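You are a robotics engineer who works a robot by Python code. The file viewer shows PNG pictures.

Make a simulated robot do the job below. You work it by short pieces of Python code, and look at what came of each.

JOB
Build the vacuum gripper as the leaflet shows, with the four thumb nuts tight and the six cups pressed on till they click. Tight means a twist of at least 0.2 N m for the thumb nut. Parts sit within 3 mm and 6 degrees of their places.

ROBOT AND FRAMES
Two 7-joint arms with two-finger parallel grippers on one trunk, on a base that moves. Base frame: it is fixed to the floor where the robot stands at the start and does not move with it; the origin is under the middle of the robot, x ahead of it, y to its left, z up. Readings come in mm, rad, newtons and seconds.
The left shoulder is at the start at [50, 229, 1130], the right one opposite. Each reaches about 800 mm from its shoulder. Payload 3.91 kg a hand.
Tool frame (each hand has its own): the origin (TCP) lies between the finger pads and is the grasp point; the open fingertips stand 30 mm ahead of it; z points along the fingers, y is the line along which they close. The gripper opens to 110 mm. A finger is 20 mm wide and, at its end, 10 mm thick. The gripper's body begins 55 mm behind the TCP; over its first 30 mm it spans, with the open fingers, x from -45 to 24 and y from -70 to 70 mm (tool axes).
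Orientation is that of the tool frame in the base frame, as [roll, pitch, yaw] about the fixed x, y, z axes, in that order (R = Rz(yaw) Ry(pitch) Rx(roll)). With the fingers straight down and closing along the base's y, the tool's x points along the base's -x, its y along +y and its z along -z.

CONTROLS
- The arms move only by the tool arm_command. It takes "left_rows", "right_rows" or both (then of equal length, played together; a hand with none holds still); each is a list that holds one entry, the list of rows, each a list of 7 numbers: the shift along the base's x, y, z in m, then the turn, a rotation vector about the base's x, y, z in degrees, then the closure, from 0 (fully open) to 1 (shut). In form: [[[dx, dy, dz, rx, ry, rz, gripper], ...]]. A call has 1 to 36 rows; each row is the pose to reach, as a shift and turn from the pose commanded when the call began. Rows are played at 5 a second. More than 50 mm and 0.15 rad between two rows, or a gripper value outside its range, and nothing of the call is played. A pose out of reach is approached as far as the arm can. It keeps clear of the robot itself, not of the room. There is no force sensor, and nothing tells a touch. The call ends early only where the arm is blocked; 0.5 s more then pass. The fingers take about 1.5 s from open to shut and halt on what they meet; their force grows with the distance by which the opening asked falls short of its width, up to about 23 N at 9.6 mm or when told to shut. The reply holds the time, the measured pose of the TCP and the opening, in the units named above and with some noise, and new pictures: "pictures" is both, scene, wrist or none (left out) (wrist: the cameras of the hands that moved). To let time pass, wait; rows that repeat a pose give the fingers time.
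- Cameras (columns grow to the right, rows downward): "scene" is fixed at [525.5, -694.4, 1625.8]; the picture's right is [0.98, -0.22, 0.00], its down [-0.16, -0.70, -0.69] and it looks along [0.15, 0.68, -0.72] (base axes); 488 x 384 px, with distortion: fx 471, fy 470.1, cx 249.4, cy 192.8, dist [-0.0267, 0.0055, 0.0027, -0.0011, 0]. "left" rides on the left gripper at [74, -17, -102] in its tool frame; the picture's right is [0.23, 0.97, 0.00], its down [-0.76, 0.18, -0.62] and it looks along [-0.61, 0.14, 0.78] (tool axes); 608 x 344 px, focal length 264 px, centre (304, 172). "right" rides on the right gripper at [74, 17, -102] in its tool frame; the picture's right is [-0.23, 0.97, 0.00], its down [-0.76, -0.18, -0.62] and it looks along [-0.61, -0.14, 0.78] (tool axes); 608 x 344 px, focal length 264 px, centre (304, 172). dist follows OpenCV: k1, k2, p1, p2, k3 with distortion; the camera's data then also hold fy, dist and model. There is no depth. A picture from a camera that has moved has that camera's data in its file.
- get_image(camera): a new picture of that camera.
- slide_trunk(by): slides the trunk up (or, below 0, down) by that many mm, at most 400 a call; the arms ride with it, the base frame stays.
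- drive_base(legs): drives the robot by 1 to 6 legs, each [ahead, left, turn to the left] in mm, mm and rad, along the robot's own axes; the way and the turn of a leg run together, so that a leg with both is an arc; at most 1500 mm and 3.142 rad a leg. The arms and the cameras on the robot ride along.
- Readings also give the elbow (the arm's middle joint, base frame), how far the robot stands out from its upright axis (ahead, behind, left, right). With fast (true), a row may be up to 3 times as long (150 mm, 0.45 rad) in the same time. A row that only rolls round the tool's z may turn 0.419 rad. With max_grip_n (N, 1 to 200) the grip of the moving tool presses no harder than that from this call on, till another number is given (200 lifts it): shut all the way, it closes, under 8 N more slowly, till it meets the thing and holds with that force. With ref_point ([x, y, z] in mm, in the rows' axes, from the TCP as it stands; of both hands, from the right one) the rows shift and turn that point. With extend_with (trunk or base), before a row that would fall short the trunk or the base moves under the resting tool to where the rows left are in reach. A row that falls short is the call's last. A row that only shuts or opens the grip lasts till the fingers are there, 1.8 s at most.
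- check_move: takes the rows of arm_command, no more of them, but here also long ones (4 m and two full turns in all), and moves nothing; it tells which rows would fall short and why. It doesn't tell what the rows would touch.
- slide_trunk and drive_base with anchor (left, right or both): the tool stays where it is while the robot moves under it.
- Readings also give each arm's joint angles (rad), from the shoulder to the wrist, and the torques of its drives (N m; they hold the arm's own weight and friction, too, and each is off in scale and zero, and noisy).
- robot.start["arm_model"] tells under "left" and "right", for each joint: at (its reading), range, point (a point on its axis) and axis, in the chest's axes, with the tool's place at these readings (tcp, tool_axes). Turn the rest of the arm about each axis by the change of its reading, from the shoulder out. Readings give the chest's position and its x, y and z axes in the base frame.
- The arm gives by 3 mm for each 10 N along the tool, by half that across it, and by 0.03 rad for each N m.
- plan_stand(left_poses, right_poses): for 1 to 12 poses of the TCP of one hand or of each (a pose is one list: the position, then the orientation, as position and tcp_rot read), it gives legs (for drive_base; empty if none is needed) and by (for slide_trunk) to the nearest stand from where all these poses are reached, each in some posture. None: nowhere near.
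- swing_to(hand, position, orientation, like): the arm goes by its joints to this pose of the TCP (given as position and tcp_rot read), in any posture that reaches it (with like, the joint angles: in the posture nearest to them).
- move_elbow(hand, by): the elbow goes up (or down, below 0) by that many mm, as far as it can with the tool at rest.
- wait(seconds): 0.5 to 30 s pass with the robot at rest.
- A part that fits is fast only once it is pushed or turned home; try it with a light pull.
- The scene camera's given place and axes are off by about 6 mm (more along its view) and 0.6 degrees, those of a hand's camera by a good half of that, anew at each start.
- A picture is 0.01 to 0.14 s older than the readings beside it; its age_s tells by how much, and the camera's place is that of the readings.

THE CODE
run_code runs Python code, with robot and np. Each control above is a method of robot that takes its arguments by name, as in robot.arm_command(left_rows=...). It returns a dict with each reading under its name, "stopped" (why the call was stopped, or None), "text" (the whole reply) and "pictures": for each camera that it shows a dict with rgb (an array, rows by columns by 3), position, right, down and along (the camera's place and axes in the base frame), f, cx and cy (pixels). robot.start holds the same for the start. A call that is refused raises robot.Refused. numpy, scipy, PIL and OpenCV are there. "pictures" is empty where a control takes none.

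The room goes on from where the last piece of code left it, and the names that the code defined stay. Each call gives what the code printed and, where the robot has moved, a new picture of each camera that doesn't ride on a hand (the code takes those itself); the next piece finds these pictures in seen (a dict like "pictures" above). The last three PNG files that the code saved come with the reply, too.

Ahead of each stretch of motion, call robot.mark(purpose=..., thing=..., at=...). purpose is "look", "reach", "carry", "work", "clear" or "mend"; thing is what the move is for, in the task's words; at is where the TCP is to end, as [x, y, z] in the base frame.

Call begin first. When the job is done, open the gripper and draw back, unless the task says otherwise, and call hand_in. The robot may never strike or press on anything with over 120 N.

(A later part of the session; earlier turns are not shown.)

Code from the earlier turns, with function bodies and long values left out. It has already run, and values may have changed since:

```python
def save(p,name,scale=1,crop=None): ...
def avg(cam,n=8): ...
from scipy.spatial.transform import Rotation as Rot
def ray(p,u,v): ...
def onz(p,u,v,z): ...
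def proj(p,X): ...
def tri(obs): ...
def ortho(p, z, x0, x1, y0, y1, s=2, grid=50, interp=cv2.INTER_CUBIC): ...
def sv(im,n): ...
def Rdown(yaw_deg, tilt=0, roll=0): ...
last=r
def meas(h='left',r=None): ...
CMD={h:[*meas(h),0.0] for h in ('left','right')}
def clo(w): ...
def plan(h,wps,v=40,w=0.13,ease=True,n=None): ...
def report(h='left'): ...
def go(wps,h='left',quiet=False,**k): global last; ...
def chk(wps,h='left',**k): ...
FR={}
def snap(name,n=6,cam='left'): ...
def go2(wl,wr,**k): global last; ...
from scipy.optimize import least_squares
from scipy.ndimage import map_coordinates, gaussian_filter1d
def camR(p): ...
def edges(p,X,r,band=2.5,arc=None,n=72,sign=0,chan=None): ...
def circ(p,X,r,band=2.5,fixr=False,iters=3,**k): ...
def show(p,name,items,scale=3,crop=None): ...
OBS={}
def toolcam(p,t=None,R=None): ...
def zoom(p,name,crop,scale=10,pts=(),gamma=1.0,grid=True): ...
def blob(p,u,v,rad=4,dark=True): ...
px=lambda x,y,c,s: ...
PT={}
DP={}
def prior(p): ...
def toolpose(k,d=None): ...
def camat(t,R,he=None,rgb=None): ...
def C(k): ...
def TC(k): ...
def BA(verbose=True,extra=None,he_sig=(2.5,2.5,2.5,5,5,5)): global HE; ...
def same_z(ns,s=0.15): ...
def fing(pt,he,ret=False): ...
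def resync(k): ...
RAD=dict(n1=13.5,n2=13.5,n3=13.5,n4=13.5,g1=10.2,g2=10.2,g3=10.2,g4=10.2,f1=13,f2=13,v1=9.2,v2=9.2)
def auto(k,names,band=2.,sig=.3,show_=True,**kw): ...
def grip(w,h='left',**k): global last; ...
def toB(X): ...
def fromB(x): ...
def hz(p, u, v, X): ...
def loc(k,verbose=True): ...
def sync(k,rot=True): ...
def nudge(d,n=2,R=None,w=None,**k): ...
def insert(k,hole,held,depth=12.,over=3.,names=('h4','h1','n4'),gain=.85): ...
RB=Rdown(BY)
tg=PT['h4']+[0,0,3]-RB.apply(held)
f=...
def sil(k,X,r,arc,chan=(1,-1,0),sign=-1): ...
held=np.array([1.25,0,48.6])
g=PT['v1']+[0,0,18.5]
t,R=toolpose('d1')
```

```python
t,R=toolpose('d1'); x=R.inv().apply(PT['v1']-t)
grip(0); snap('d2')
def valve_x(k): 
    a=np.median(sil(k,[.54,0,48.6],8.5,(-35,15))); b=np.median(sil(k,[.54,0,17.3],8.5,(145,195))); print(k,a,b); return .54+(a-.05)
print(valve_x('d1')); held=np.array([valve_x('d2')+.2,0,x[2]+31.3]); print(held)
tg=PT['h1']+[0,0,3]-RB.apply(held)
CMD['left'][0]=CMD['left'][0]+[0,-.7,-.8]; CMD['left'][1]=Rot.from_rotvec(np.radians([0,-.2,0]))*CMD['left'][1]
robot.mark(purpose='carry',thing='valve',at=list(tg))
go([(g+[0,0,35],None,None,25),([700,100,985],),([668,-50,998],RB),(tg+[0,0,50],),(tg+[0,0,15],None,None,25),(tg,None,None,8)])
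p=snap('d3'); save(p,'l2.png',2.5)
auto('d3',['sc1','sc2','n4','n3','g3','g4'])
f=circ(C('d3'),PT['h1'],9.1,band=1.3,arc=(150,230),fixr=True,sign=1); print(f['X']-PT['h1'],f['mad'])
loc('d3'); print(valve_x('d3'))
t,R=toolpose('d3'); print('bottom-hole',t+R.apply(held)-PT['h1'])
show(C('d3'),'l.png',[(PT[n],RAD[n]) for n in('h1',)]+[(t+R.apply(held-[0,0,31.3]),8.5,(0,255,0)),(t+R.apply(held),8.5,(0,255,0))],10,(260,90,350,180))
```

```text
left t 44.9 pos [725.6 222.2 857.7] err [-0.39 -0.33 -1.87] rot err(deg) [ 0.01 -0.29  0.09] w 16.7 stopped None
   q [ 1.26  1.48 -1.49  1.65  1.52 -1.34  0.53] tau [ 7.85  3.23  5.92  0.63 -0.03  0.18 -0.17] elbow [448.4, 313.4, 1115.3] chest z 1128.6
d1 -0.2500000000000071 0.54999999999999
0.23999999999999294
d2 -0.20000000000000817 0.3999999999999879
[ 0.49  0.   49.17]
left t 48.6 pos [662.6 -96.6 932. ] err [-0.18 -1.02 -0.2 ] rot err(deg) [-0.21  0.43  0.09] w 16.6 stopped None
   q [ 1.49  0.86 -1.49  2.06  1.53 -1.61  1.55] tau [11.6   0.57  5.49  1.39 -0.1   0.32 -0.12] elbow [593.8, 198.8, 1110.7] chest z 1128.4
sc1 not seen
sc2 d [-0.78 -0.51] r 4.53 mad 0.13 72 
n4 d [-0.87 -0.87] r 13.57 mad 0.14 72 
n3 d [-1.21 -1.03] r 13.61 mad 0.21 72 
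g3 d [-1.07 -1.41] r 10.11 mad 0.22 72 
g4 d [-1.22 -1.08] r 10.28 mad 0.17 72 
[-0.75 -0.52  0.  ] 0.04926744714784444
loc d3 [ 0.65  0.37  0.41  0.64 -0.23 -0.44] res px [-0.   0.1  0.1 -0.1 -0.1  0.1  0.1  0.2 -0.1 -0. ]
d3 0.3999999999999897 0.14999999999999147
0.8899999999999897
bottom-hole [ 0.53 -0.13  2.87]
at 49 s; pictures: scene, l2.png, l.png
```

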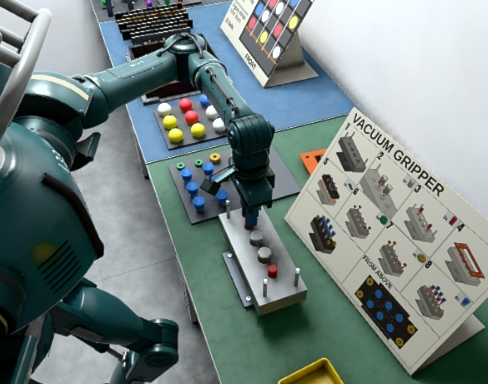

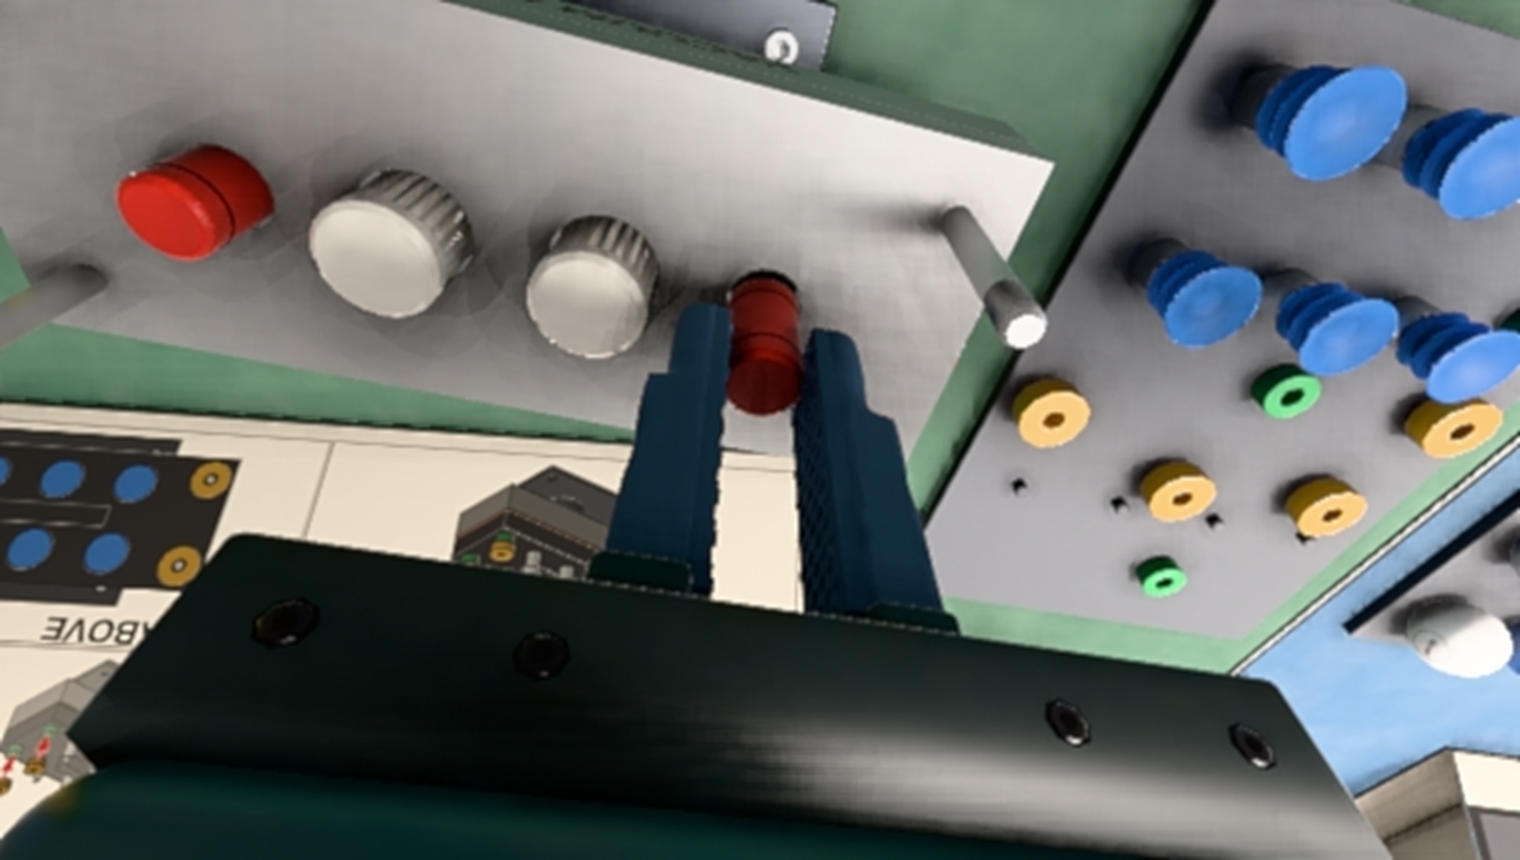

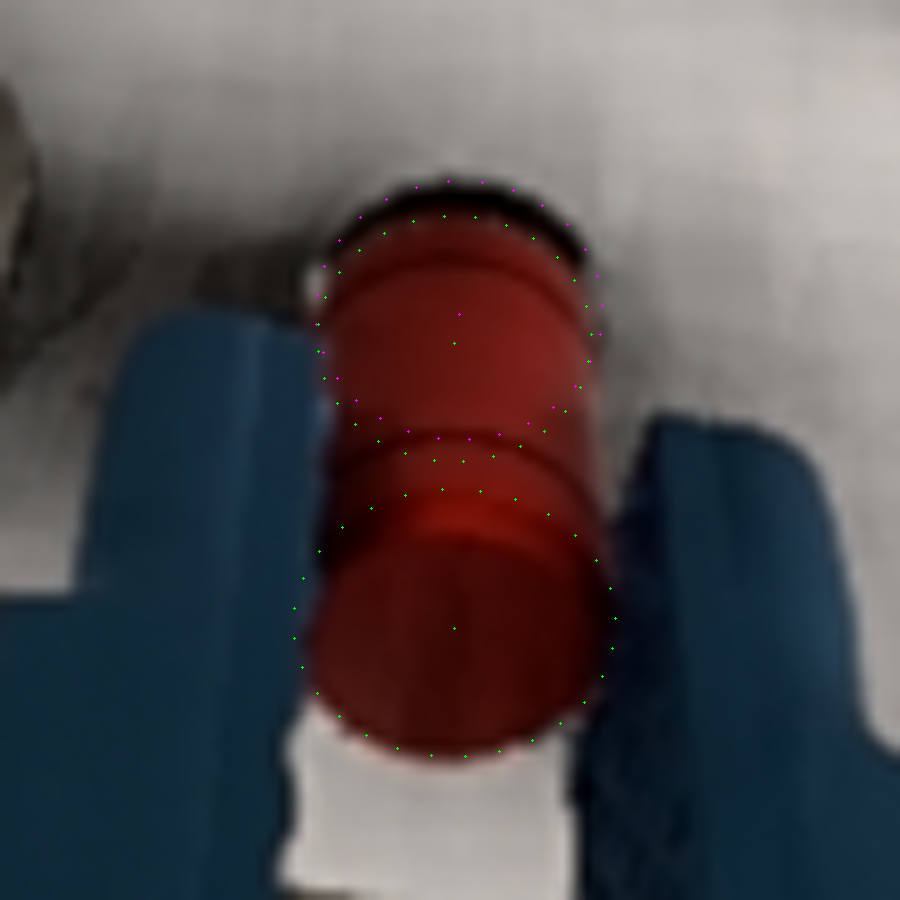

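```python
robot.mark(purpose='work',thing='valve',at=list(tg-[0,0,15]))
insert('d3','h1',held)
p=snap('d4'); auto('d4',['sc2','n4','n3','g3','g4'],show_=False); loc('d4')
t,R=toolpose('d4'); print('bottom-hole',t+R.apply(held)-PT['h1'])
show(C('d4'),'l.png',[(PT[n],RAD[n]) for n in('h1',)]+[(PT[n]+[0,0,19.5],RAD[n]-.7,(0,255,0)) for n in ('h1','h2','h3','h4')],5,(30,40,350,200))
```

```text
left t 49.8 pos [661.5 -95.9 923.9] err [-0.83 -0.43  0.57] rot err(deg) [-0.15  0.38  0.26] w 16.6 stopped None
   q [ 1.47  0.87 -1.5   2.06  1.52 -1.59  1.55] tau [11.39  0.63  5.93  1.81 -0.03  0.26 -0.11] elbow [595.3, 194.3, 1110.2] chest z 1128.4
lag 0.7033064699389797
left t 50.7 pos [662.7 -95.2 916.2] err [0.37 0.27 1.87] rot err(deg) [-0.15  0.38  0.26] w 16.6 stopped None
   q [ 1.45  0.87 -1.51  2.06  1.5  -1.58  1.55] tau [10.36  0.24  4.78  1.58  0.01  0.2  -0.06] elbow [594.0, 200.3, 1105.0] chest z 1128.5
loc d4 [ 0.25  0.13  0.17  0.42 -0.1  -1.83] res px [ 0.1 -0.1  0.1 -0.  -0.1  0.  -0.1  0.4  0.1 -0. ]
bottom-hole [ -0.18   0.54 -13.14]
at 51 s; pictures: scene, l.png
```

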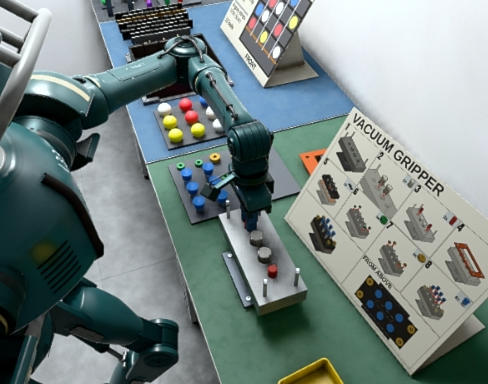

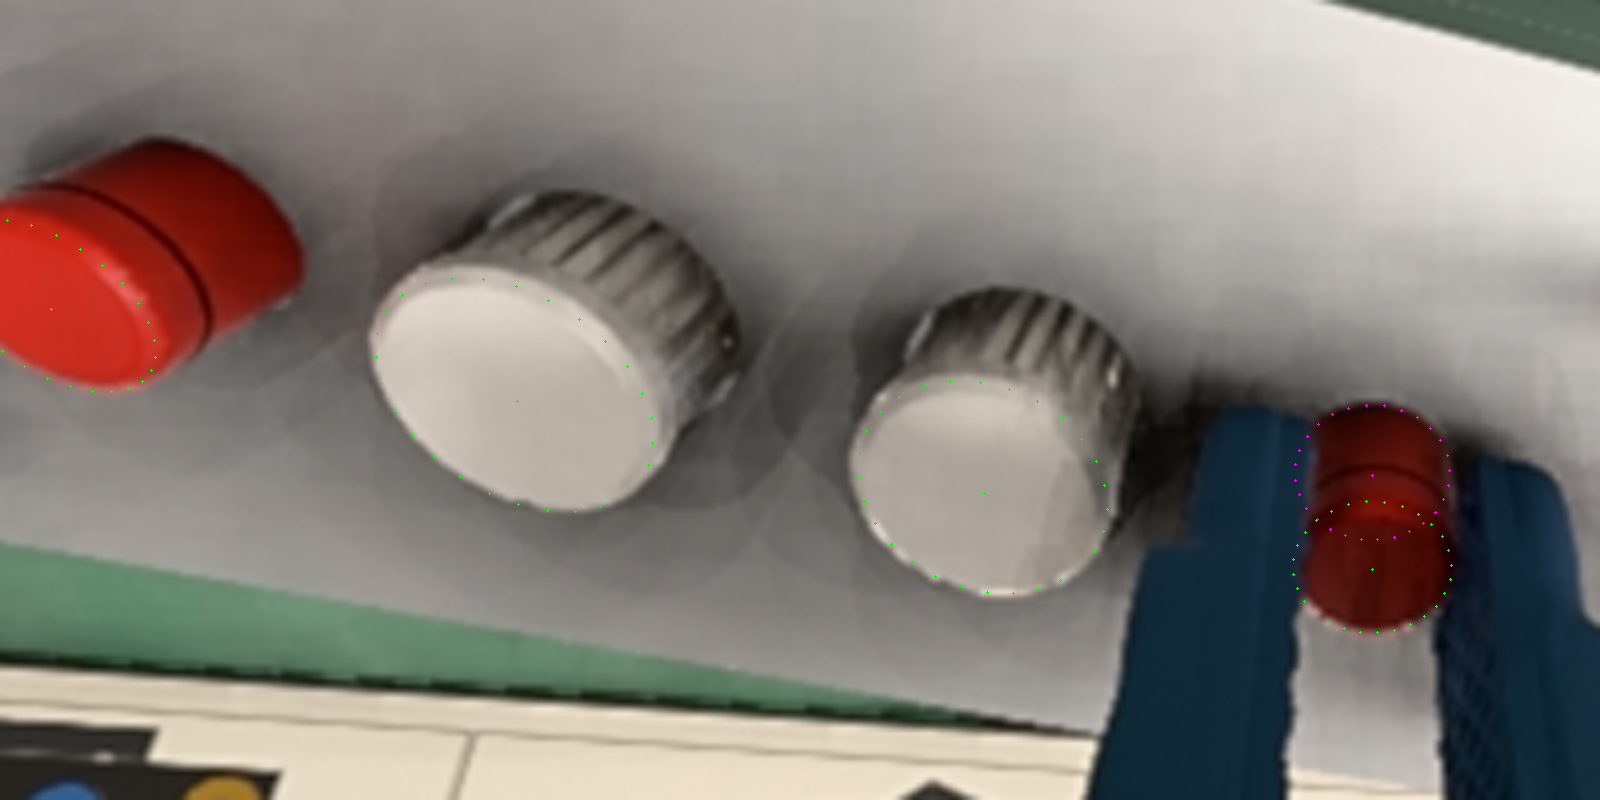

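```python
tc=TC('d3')
def onx(p,u,v,x):
    o,d=ray(p,u,v); return o+d*(x-o[0])/d[0]
for uv in [(235,535),(1275,680),(70,735),(1390,858),(590,575),(600,552),(690,565),(645,375),(670,373),(940,610)]:
    print(uv,onz(tc,uv[0]/2.5,uv[1]/2.5,-55),onx(tc,uv[0]/2.5,uv[1]/2.5,24),onx(tc,uv[0]/2.5,uv[1]/2.5,10))
c=C('c1')
print('prop foot',onz(c,511/2.5,322/2.5,805),onz(c,277/2.5,180/2.5,805))
CC=np.array([1092.,-138.5,825]); CY=8.7
def fromC(x): return CC+Rot.from_euler('z',CY,degrees=True).apply(x)
for nm,xy,uvs in [('near mid',(-25,0),[(204,178.5),(203.3,186.5),(201.8,190.5)]),('near right',(-25,-50),[(189.5,183),(187,190.5),(186,194.3)]),('near left',(-25,50),[(218.7,181.5),(218,186)]),('far right',(25,-50),[(205.5,199),(204.5,202.7)])]:
    print(nm,[hz(c,u,v,fromC([*xy,0])) for u,v in uvs])
print('rib',onz(c,212,181.7,825),[onz(c,212,187.5,z) for z in(835,840,845)])
print('rails',[onz(c,u,v,813) for u,v in[(319.5,73.5),(325,71.5),(327.5,77.5),(252,98),(350.5,132.7),(354.5,131.7)]])
zoom(FR['a1'],'l.png',(0,150,110,270),10,grid=False)
s=avg('scene',4); zoom(s,'s.png',(0,130,260,384),5)
```

```text
(235, 535) [ 20.4  -56.13 -55.  ] [ 24.   -53.73 -57.69] [ 10.   -63.05 -47.25]
(1275, 680) [ 21.38  57.23 -55.  ] [ 24.    53.7  -56.99] [ 10.    72.57 -46.37]
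(70, 735) [-26.73 -87.32 -55.  ] [ 24.   -53.64 -75.69] [ 10.   -62.94 -69.98]
(1390, 858) [-22.24 115.49 -55.  ] [ 24.    53.41 -74.71] [ 10.    72.21 -68.74]
(590, 575) [ 22.2  -22.92 -55.  ] [ 24.   -22.77 -56.38] [ 10.   -23.97 -45.61]
(600, 552) [ 25.93 -22.23 -55.  ] [ 24.   -22.38 -53.41] [ 10.   -23.47 -41.85]
(690, 565) [ 26.03 -13.42 -55.  ] [ 24.   -13.23 -53.32] [ 10.   -11.92 -41.74]
(645, 375) [ 47.51 -20.48 -55.  ] [ 24.   -22.26 -21.56] [ 10.   -23.32  -1.65]
(670, 373) [ 48.14 -18.62 -55.  ] [ 24.   -18.96 -19.93] [ 10.   -19.15   0.41]
(940, 610) [ 24.92  13.44 -55.  ] [ 24.    14.   -54.25] [ 10.    22.45 -42.92]
prop foot [957.75 -56.62 805.  ] [822.71 -97.02 805.  ]
near mid [(np.float64(831.19), np.float64(2.04)), (np.float64(848.71), np.float64(1.19)), (np.float64(857.88), np.float64(0.67))]
near right [(np.float64(831.34), np.float64(0.19)), (np.float64(849.29), np.float64(0.16)), (np.float64(858.03), np.float64(0.35))]
near left [(np.float64(848.09), np.float64(2.1)), (np.float64(857.6), np.float64(1.15))]
far right [(np.float64(848.18), np.float64(0.61)), (np.float64(857.19), np.float64(0.45))]
rib [1091.77 -146.5   825.  ] [array([1099.23, -149.51,  835.  ]), array([1090.91, -140.9 ,  840.  ]), array([1082.6, -132.3,  845. ])]
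rails [array([907.3 , 165.99, 813.  ]), array([906.68, 173.06, 813.  ]), array([915.89, 173.08, 813.  ]), array([916.07,  65.76, 813.  ]), array([1026.44,  173.32,  813.  ]), array([1025.79,  179.64,  813.  ])]
at 51 s; pictures: l.png, s.png
```

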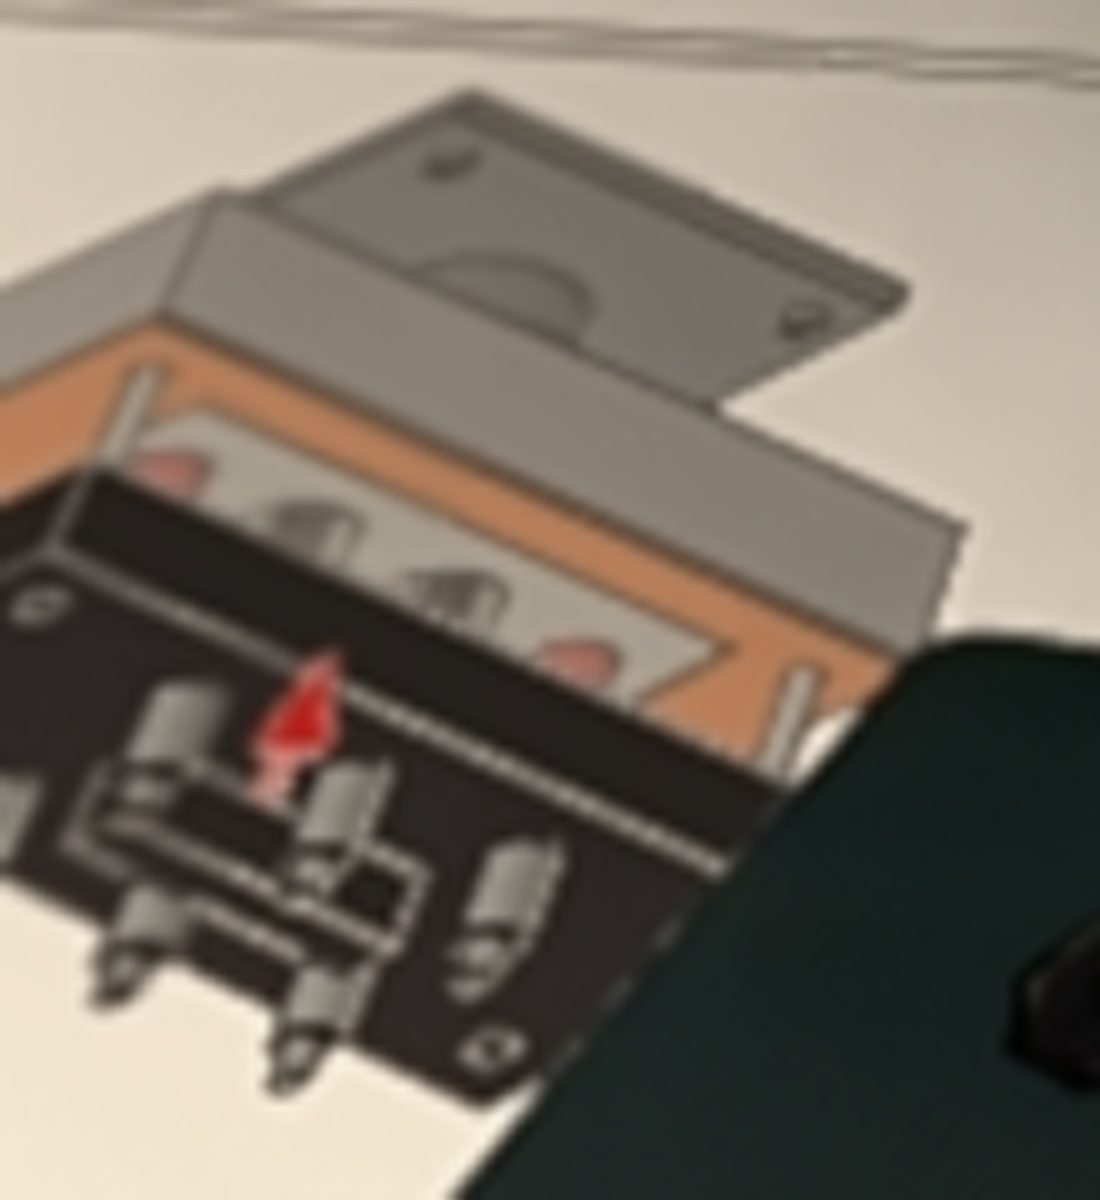

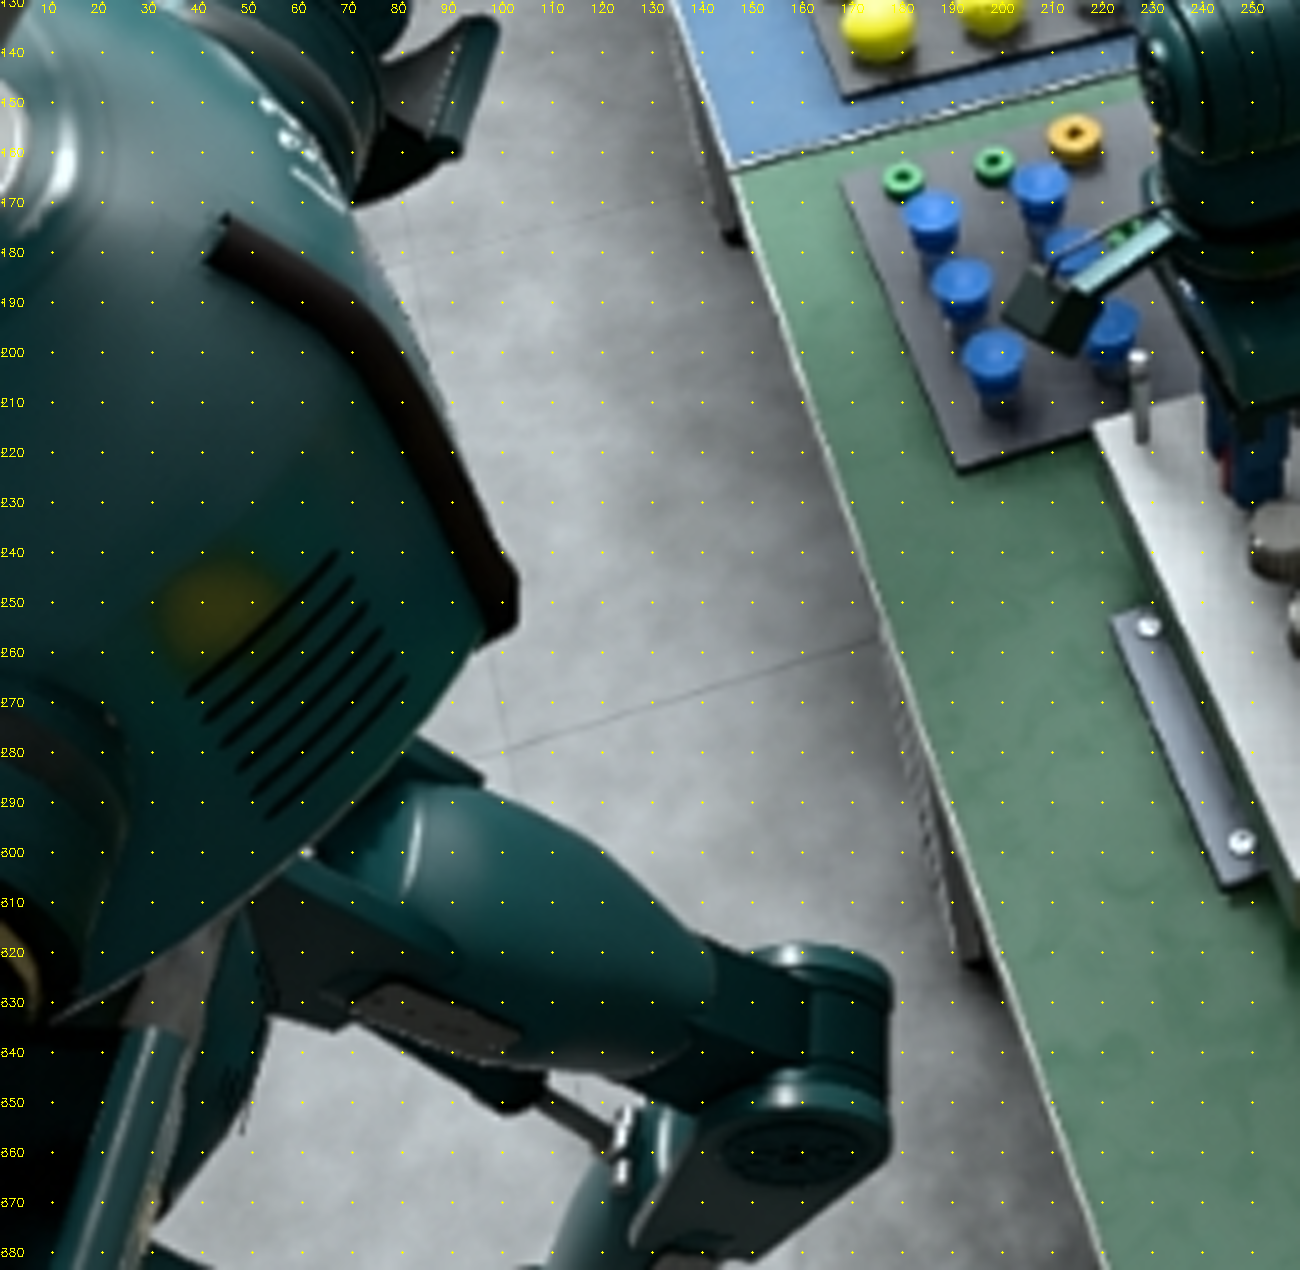

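```python
robot.mark(purpose='clear',thing='valve',at=[662,-96,985])
go([(CMD['left'][0]+[0,0,2.5],None,25)],n=3,quiet=True)
go([([662.5,-95.5,950],None,None,25),([662.5,-90,990],None,40)])
def drive(x,y,hd):
    global last
    x0,y0,h0=last['robot x, y, heading']; ax=np.array(last['chest axes']); h0=np.arctan2(ax[0][1],ax[0][0])
    d=np.array([x-x0,y-y0]); dh=hd-h0; m=h0+dh/2
    a=d[0]*np.cos(m)+d[1]*np.sin(m); l=-d[0]*np.sin(m)+d[1]*np.cos(m)
    last=robot.drive_base(legs=[[float(a),float(l),float(dh)]]); print(last['text'])
    for h in('left','right'): CMD[h][0],CMD[h][1]=meas(h)
robot.mark(purpose='reach',thing='gasket',at=[735,-48,990])
drive(302,-90,-0.35)
p=snap('e0'); save(p,'l.png',2.5)
```

```text
left t 53.0 pos [661.5 -87.5 989.3] err [-1.   2.5 -0.7] rot err(deg) [-0.13  0.27  0.26] w 40.3 stopped None
   q [ 1.59  0.88 -1.43  2.06  1.67 -1.71  1.54] tau [11.27 -0.4   5.1   0.   -0.05  0.17 -0.11] elbow [595.1, 200.5, 1136.8] chest z 1129.8
t: 54.5
left_position: [731.4, -48.4, 989.4]
left_tcp_rot: [-3.14, -0.004, -3.139]
left_width: 40.3
left_joint angles: [1.595, 0.88, -1.426, 2.063, 1.667, -1.705, 1.545]
left_joint torques: [11.35, -0.15, 5.71, 0.42, 0.0, 0.27, -0.16]
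left_elbow: [703.9, 248.2, 1139.4]
right_position: [407.2, -600.2, 1002.1]
right_tcp_rot: [-3.139, 0.004, 2.304]
right_width: 110.0
right_joint angles: [2.042, 1.813, -1.74, 2.19, -1.496, 1.868, -2.255]
right_joint torques: [3.35, -5.2, 5.98, 0.03, 0.05, 0.06, 0.01]
right_elbow: [120.0, -594.2, 1101.4]
trunk travel left (down, up): [-349.0, 154.0]
robot x, y, heading: [299.0, -91.9, -0.354]
stands out: [439.0, 295.0, 518.0, 593.0]
chest position: [301.0, -89.6, 1128.1]
chest axes: [[0.9394, -0.3429, -0.0002], [0.3429, 0.9394, -0.0011], [0.0005, 0.0009, 1.0]]
at 54 s; pictures: scene, l.png
```

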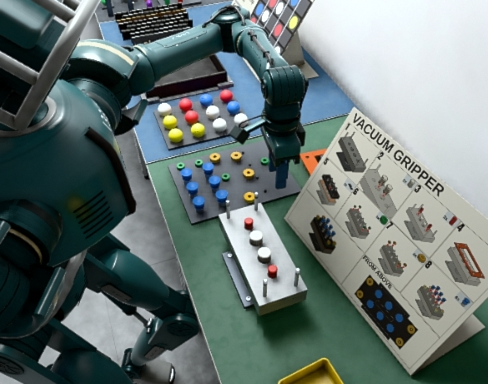

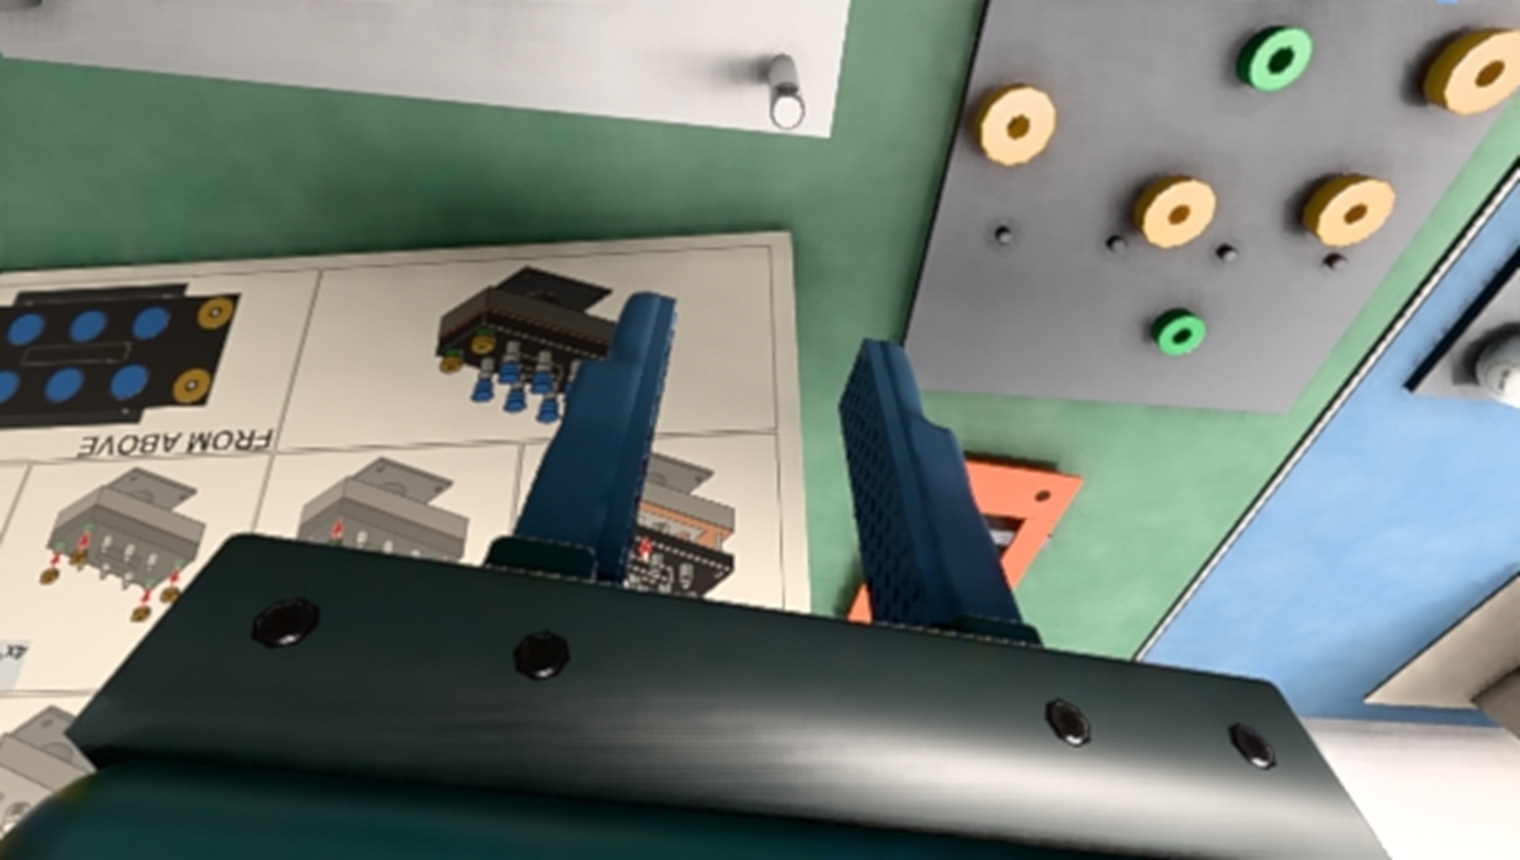

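```python
auto('e0',['n4','n3','n2','g4','g3','n1'],band=2.5); loc('e0'); sync('e0')
GY=np.degrees(np.arctan2(*(PT['gh3']-PT['gh1'])[[1,0]])); print(GY)
gm=(PT['gh1']+PT['gh2'])/2; u=np.array([np.cos(np.radians(GY)),np.sin(np.radians(GY)),0])
g=gm+58*u; g[2]=839.5; print(g)
wps=[([790,85,985],Rdown(GY),80),(g+[-15,0,55],None,110)]
chk(wps+[(g,)])
robot.mark(purpose='reach',thing='gasket',at=list(g))
go(wps); p=snap('e1'); save(p,'l.png',2.5)
```

```text
n4 d [-0.29  0.56] r 13.32 mad 0.1 72 
n3 d [-0.71  0.53] r 13.52 mad 0.1 72 
n2 d [-0.71  0.58] r 13.51 mad 0.15 72 
g4 d [-0.88  0.48] r 10.09 mad 0.21 72 
g3 d [-0.56  0.28] r 9.74 mad 0.15 72 
n1 d [-0.68  0.69] r 13.23 mad 0.09 49 
loc e0 [ 0.35 -0.36 -0.06 -0.43 -0.43 -1.03] res px [-0.  -0.3 -0.1  0.1 -0.1  0.1 -0.1  0.2  0.2  0.  -0.1 -0.1]
sync: true-cmd [ 0.09 -0.02 -0.02] [-0.04 -0.04 -0.07]
3.362209963979633
[931.99 119.94 839.5 ]
11 rows: every row is in reach
left t 57.4 pos [917.7 116.9 895.3] err [ 0.71 -3.04  0.8 ] rot err(deg) [-0.26 -0.07 -0.01] w 107.3 stopped None
   q [ 1.43  1.05 -1.5   1.4   1.51 -1.51  0.75] tau [12.56  1.12  6.25  0.74 -0.03  0.19 -0.11] elbow [675.4, 292.1, 1109.9] chest z 1126.4
at 57 s; pictures: scene, l.png
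```

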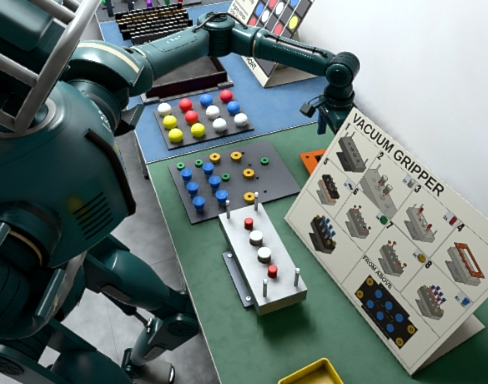

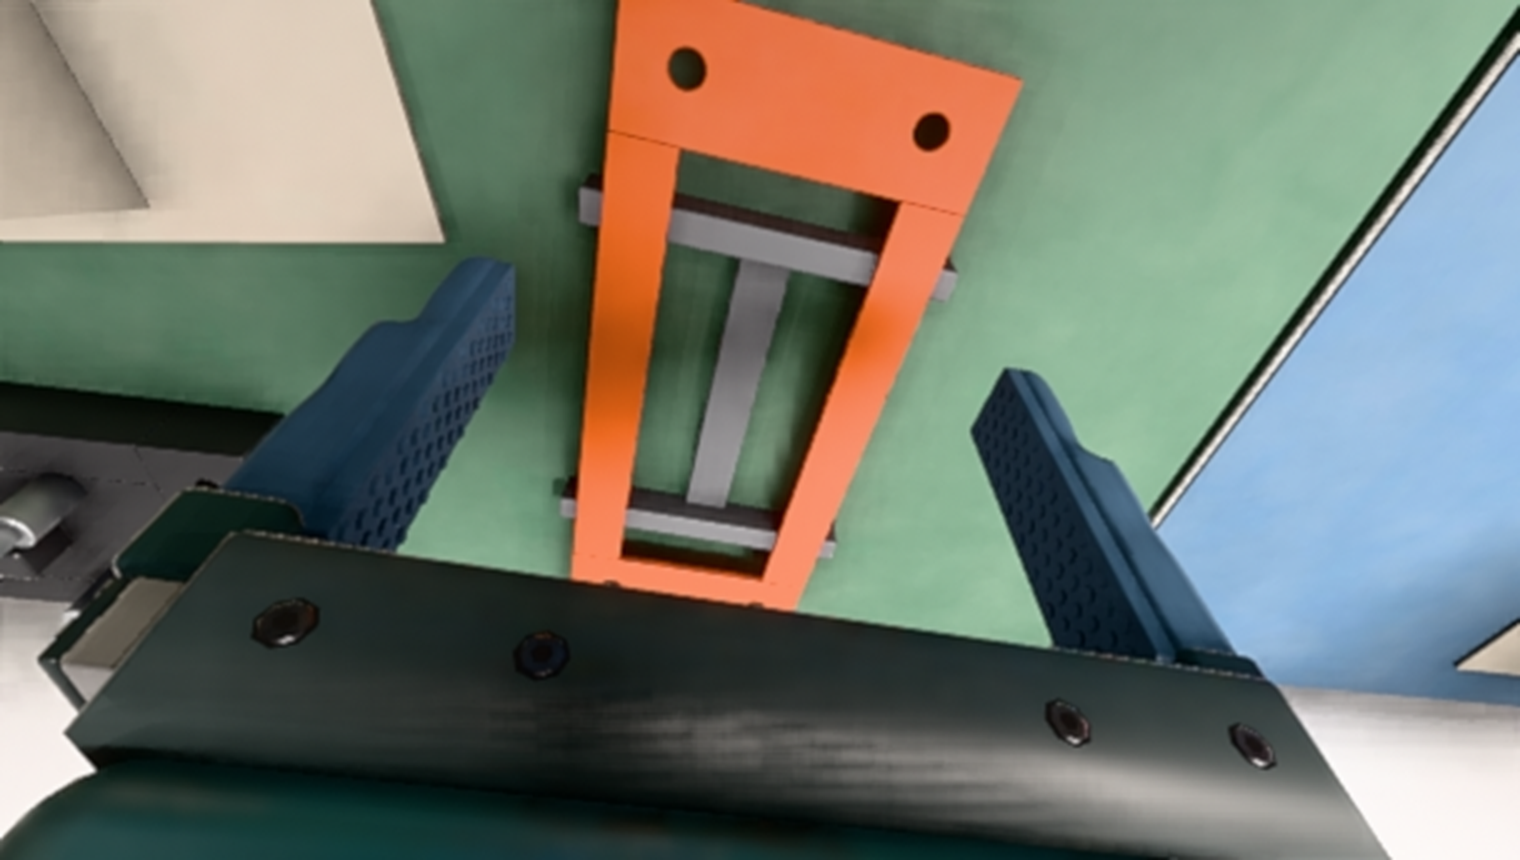

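```python
RAD.update(gh1=4.7,gh2=4.7)
auto('e1',['gh1','gh2'],band=3.5); loc('e1')
def line(p,A,B,band=2.5,n=30,sign=0,chan=None,ret=False):
    """edge near the horizontal segment A-B; returns offsets (to the left of A->B) at A and at B"""
    A=np.array(A,float);B=np.array(B,float); d=(B-A); d/=np.linalg.norm(d); nn=np.array([-d[1],d[0],0]); img=p['rgb'].astype(np.float32)
    oo=np.arange(-band,band+1e-6,.05); out=[]
    for s in np.linspace(0,1,n):
        P3=A+(B-A)*s+np.outer(oo,nn); uv=proj(p,P3)
        if uv[:,0].min()<1 or uv[:,1].min()<1 or uv[:,0].max()>img.shape[1]-2 or uv[:,1].max()>img.shape[0]-2: continue
        pr=np.stack([map_coordinates(img[...,c],[uv[:,1],uv[:,0]],order=1) for c in range(3)],1)
        pxmm=np.linalg.norm(uv[-1]-uv[0])/(2*band)
        g_=gaussian_filter1d(pr,0.6/pxmm/0.05,axis=0,order=1,mode='nearest')
        m=np.linalg.norm(g_,axis=1) if sign==0 else sign*(g_@np.array(chan if chan is not None else [1,1,1.]))
        i=np.argmax(m)
        if 2<i<len(oo)-3: out.append([s,oo[i],*uv[i]])
    out=np.array(out)
    if len(out)<4: return None
    s=least_squares(lambda a:a[0]+(a[1]-a[0])*out[:,0]-out[:,1],[np.median(out[:,1])]*2,loss='cauchy',f_scale=.2)
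    if ret: return out[np.abs(s.fun)<.5]
    return s.x.round(2),round(float(np.median(np.abs(s.fun))),2),len(out)
c=C('e1'); GC=gm+100*u
def fromG(x,y): return GC+x*u+y*np.array([-u[1],u[0],0])
for nm,a,b in [('left',(-110,48),(75,48)),('right',(-110,-48),(75,-48)),('near',(-116,-20),(-116,45)),('win near',(-81,-25),(-81,25)),('win far',(81,-25),(81,25)),('winL',(-50,29),(50,29)),('winR',(-50,-29),(50,-29))]:
    print(nm,line(c,fromG(*a),fromG(*b),sign=0))
print('rail',[ (onz(c,uu/2.5,vv/2.5,813)-GC)@u for uu,vv in[(582,188),(580,222),(957,272),(948,300)]])
zoom(c,'l.png',(0,140,130,260),10,gamma=.55)
```

```text
gh1 d [ 0.04 -0.06] r 4.58 mad 0.03 72 
gh2 d [ 0.04 -0.27] r 4.5 mad 0.03 72 
loc e1 [-0.07  0.11  0.18  0.08  0.08 -0.05] res px [-0.1 -0.   0.1  0. ]
left (array([-0.09,  0.3 ]), 0.07, 30)
right (array([-0.03, -0.22]), 0.06, 29)
near (array([0.03, 0.08]), 0.04, 25)
win near (array([0.96, 1.01]), 0.05, 30)
win far (array([-0.21,  0.42]), 0.28, 30)
winL (array([0.6 , 0.66]), 0.06, 30)
winR (array([-0.79, -0.67]), 0.07, 30)
rail [np.float64(-64.17099067561627), np.float64(-54.512758442261855), np.float64(-64.78072949046606), np.float64(-55.71517567299158)]
at 57 s; pictures: l.png
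```

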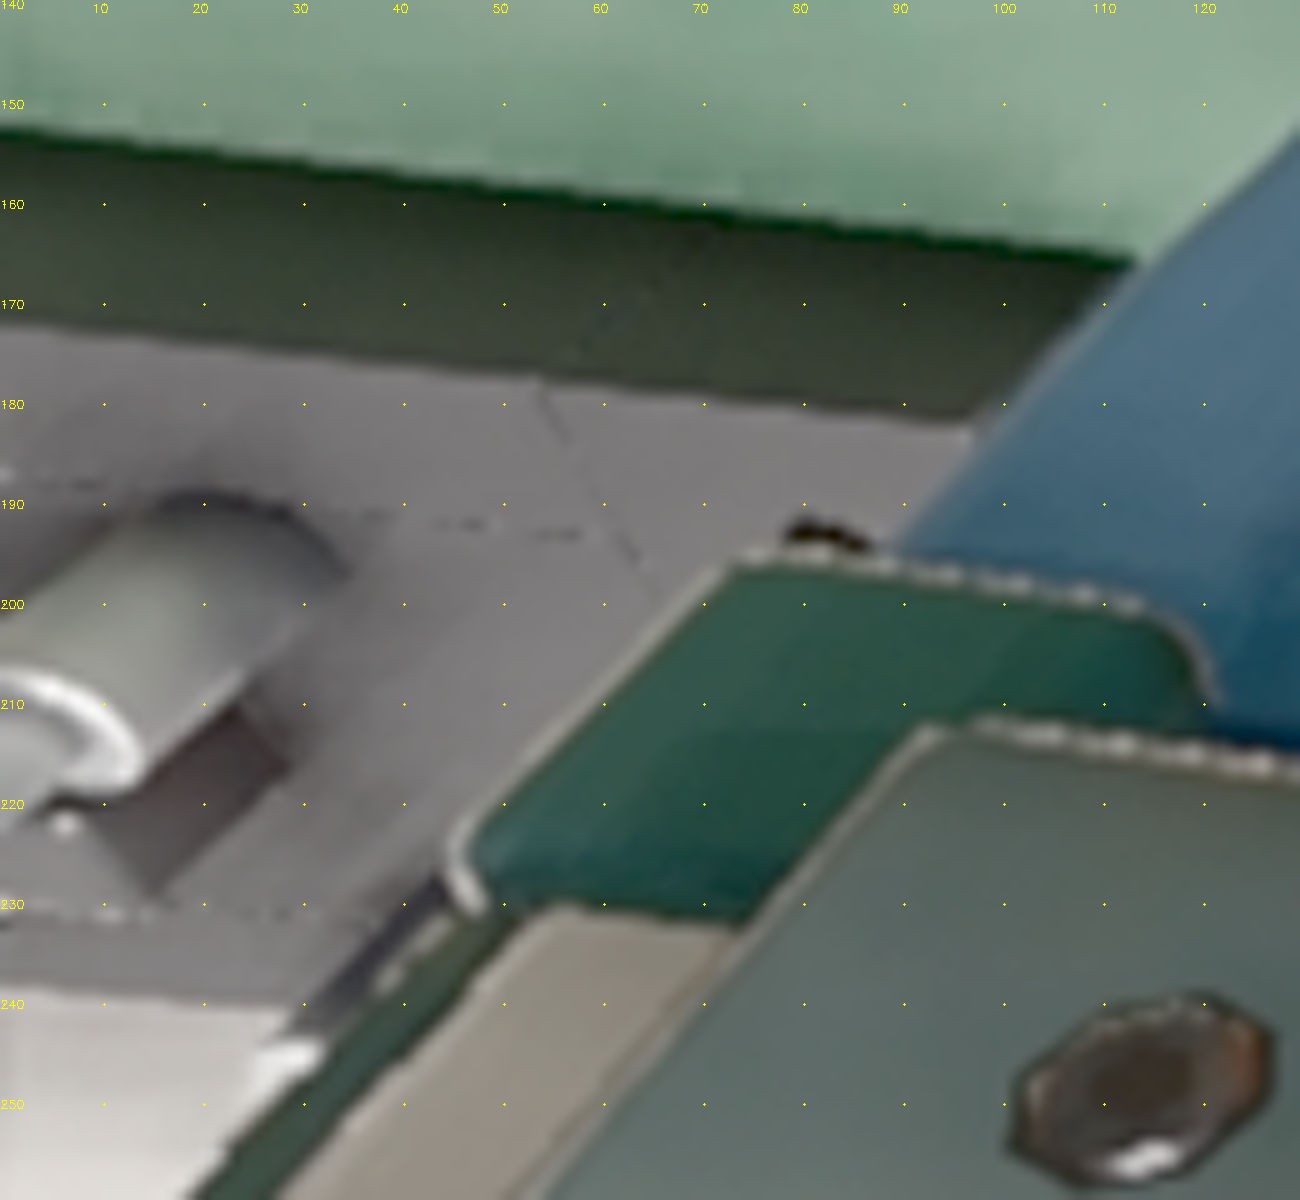

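```python
print(proj(TC('e1'),np.array([[59,31,22.6],[59,-31,22.6]])))
t,R=toolpose('e1'); e=t-CMD['left'][0]; print(e)
CMD['left'][0]=CMD['left'][0]+[.5,-1.5,.3]; CMD['left'][1]=R
g=fromG(-41,0); g[2]=839.5
go([(g+[0,0,22],Rdown(GY),110,20),(g,None,None,9)])
p=snap('e2'); auto('e2',['gh1','gh2'],band=3); loc('e2'); save(p,'l.png',2.5)
t,R=toolpose('e2'); print([R.inv().apply(PT[n]-t) for n in('gh1','gh2','gh3')])
```

```text
[[407.8   48.81]
 [262.22   9.99]]
[ 0.38 -2.76  0.87]
left t 58.9 pos [933.5 120.5 839.1] err [ 0.51  0.5  -0.4 ] rot err(deg) [0.47 0.32 0.17] w 107.3 stopped None
   q [ 1.33  0.98 -1.51  1.25  1.49 -1.41  0.69] tau [13.03  1.3   5.51  1.36 -0.02  0.17 -0.12] elbow [681.2, 274.8, 1081.8] chest z 1126.4
gh1 d [0.08 0.69] r 4.58 mad 0.03 48 
gh2 d [-0.03  0.52] r 4.66 mad 0.03 72 
loc e2 [-0.05 -0.65  0.19 -0.01  0.07 -0.22] res px [-0.1 -0.2  0.   0.2]
[array([ 58.84, -30.82,  22.86]), array([58.82, 31.21, 23.5 ]), array([-140.95,  -31.21,   21.81])]
at 59 s; pictures: scene, l.png
```

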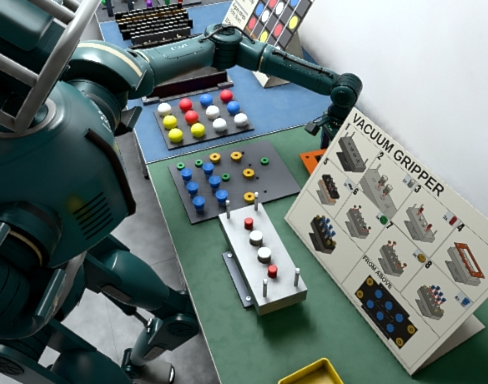

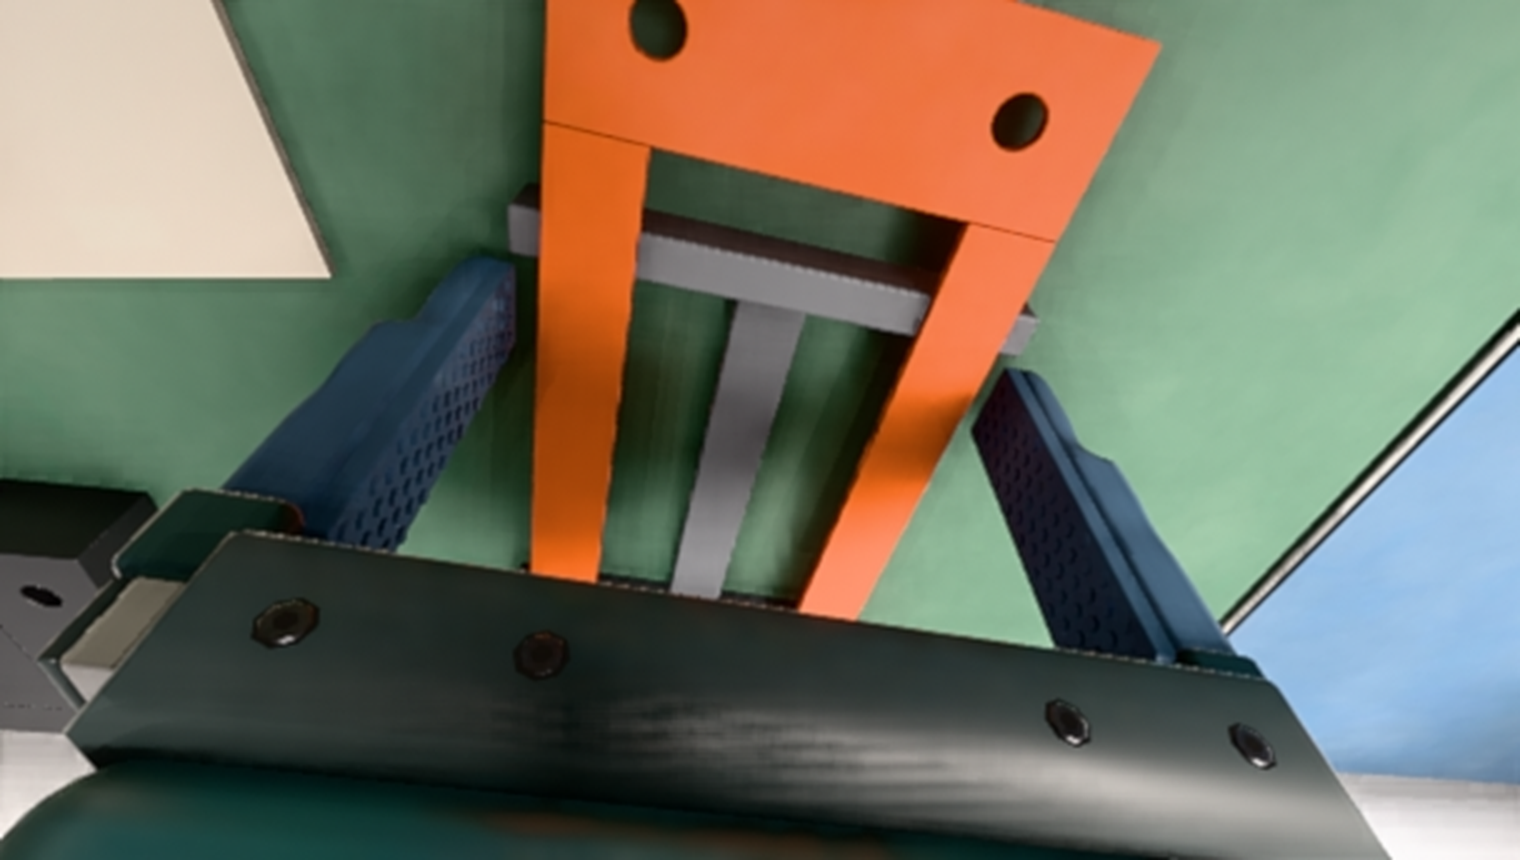

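```python
CMD['left'][1]=Rot.from_rotvec(np.radians([.25,.2,.1]))*CMD['left'][1]
grip(0); snap('e3')
robot.mark(purpose='carry',thing='gasket',at=[665,-116,960])
go([(g+[0,0,15],None,None,10),(g+[-25,0,60],None,None,25)])
p=snap('e4'); save(p,'l.png',2.5)
def rect_fit(k,model,x0,sig0,verbose=True,cam=None,band=2.5,iters=2):
    """pose (t, rotvec mrad) of a flat part from edges; model: ('l',A,B) lines and ('c',X,r) circles in its own frame"""
    c=cam or TC(k); x=np.array(x0,float)
    def partcam(x):
        Rm=Rot.from_rotvec(x[3:]/1000).as_matrix(); return dict(rgb=c['rgb'],position=Rm.T@(c['position']-x[:3]),right=Rm.T@c['right'],down=Rm.T@c['down'],along=Rm.T@c['along'],f=c['f'],cx=c['cx'],cy=c['cy'])
    for it in range(iters):
        pc=partcam(x); L=[];Cc=[]
        for m in model:
            kw=m[3] if len(m)>3 else {}
            if m[0]=='l':
                o=line(pc,m[1],m[2],band=band,ret=True,**kw)
                if o is not None and len(o)>3: L.append((np.array(m[1],float),np.array(m[2],float),o[:,2:4]))
            else:
                f=circ(pc,m[1],m[2],band=band,**kw)
                if f and f['mad']<.3: Cc.append((np.array(m[1],float),f['uv']))
        def res(x,det=False):
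            pc=partcam(x); r=[(x-np.array(x0))/np.array(sig0)]
            for A,B,uv in L:
                a,b=proj(pc,np.array([A,B])); n=np.array([-(b-a)[1],(b-a)[0]]); n/=np.linalg.norm(n); r.append((uv-a)@n/(.2*np.sqrt(len(uv)/2)))
            for X,uv in Cc: r.append((proj(pc,X)-uv)/.2)
            return r if det else np.concatenate(r)
        s=least_squares(res,x,loss='soft_l1',f_scale=2); x=s.x; band=max(1.2,band*.6)
    if verbose: print('fit',k,x,'sd',np.sqrt(np.diag(np.linalg.inv(s.jac.T@s.jac))),'res',[round(float(np.linalg.norm(q)),1) for q in res(x,True)],len(L),len(Cc))
    return x,partcam(x)
# gasket frame: tool-like axes, origin at the centre of its top face
GM=[('c',(100,31,0),4.6),('c',(100,-31,0),4.6),('l',(110,48,0),(55,48,0)),('l',(25,48,0),(-35,48,0)),('l',(110,-48,0),(55,-48,0)),('l',(25,-48,0),(-35,-48,0)),('l',(82,25,0),(82,-25,0)),('l',(50,29.7,0),(-35,29.7,0)),('l',(50,-29.7,0),(-35,-29.7,0)),('l',(116,45,0),(116,28,0))]
for k in('e2','e3','e4'): xg,_=rect_fit(k,GM,[-41,0,22.6,0,0,0],[3,3,3,20,30,20])
```

```text
left t 60.0 pos [933.5 120.4 839.1] err [ 0.51  0.4  -0.4 ] rot err(deg) [0.22 0.12 0.07] w 95.0 stopped None
   q [ 1.33  0.98 -1.51  1.25  1.49 -1.41  0.69] tau [13.11  2.33  5.7   1.18 -0.04  0.14 -0.12] elbow [681.2, 274.8, 1081.8] chest z 1126.4
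left t 61.7 pos [907.3 120.6 900.9] err [-0.69  0.6   1.4 ] rot err(deg) [0.22 0.12 0.07] w 95.0 stopped None
   q [ 1.43  1.08 -1.49  1.45  1.51 -1.53  0.77] tau [12.48  0.84  6.07  1.02  0.05  0.24 -0.11] elbow [667.5, 301.3, 1106.6] chest z 1129.7
fit e2 [-41.11   0.1   22.25  15.48  -8.5    1.31] sd [0.04 0.06 0.16 4.24 1.85 0.61] res [0.8, 0.8, 2.5, 1.0, 0.8, 0.9, 1.5, 2.1, 0.9, 0.4, 1.6] 8 2
fit e3 [-41.12  -0.09  22.24  13.56  -8.16  -0.08] sd [0.03 0.06 0.16 4.17 1.84 0.6 ] res [0.7, 0.7, 2.0, 1.1, 0.9, 0.8, 1.5, 1.9, 1.2, 0.1, 0.9] 8 2
fit e4 [-41.23  -0.33  23.19  -7.13  -5.99  -1.9 ] sd [0.04 0.07 0.17 5.   2.06 0.71] res [0.5, 1.2, 2.4, 1.0, 1.4, 2.1, 3.3, 3.4, 1.3, 2.8, 4.6] 8 2
at 62 s; pictures: scene, l.png
```

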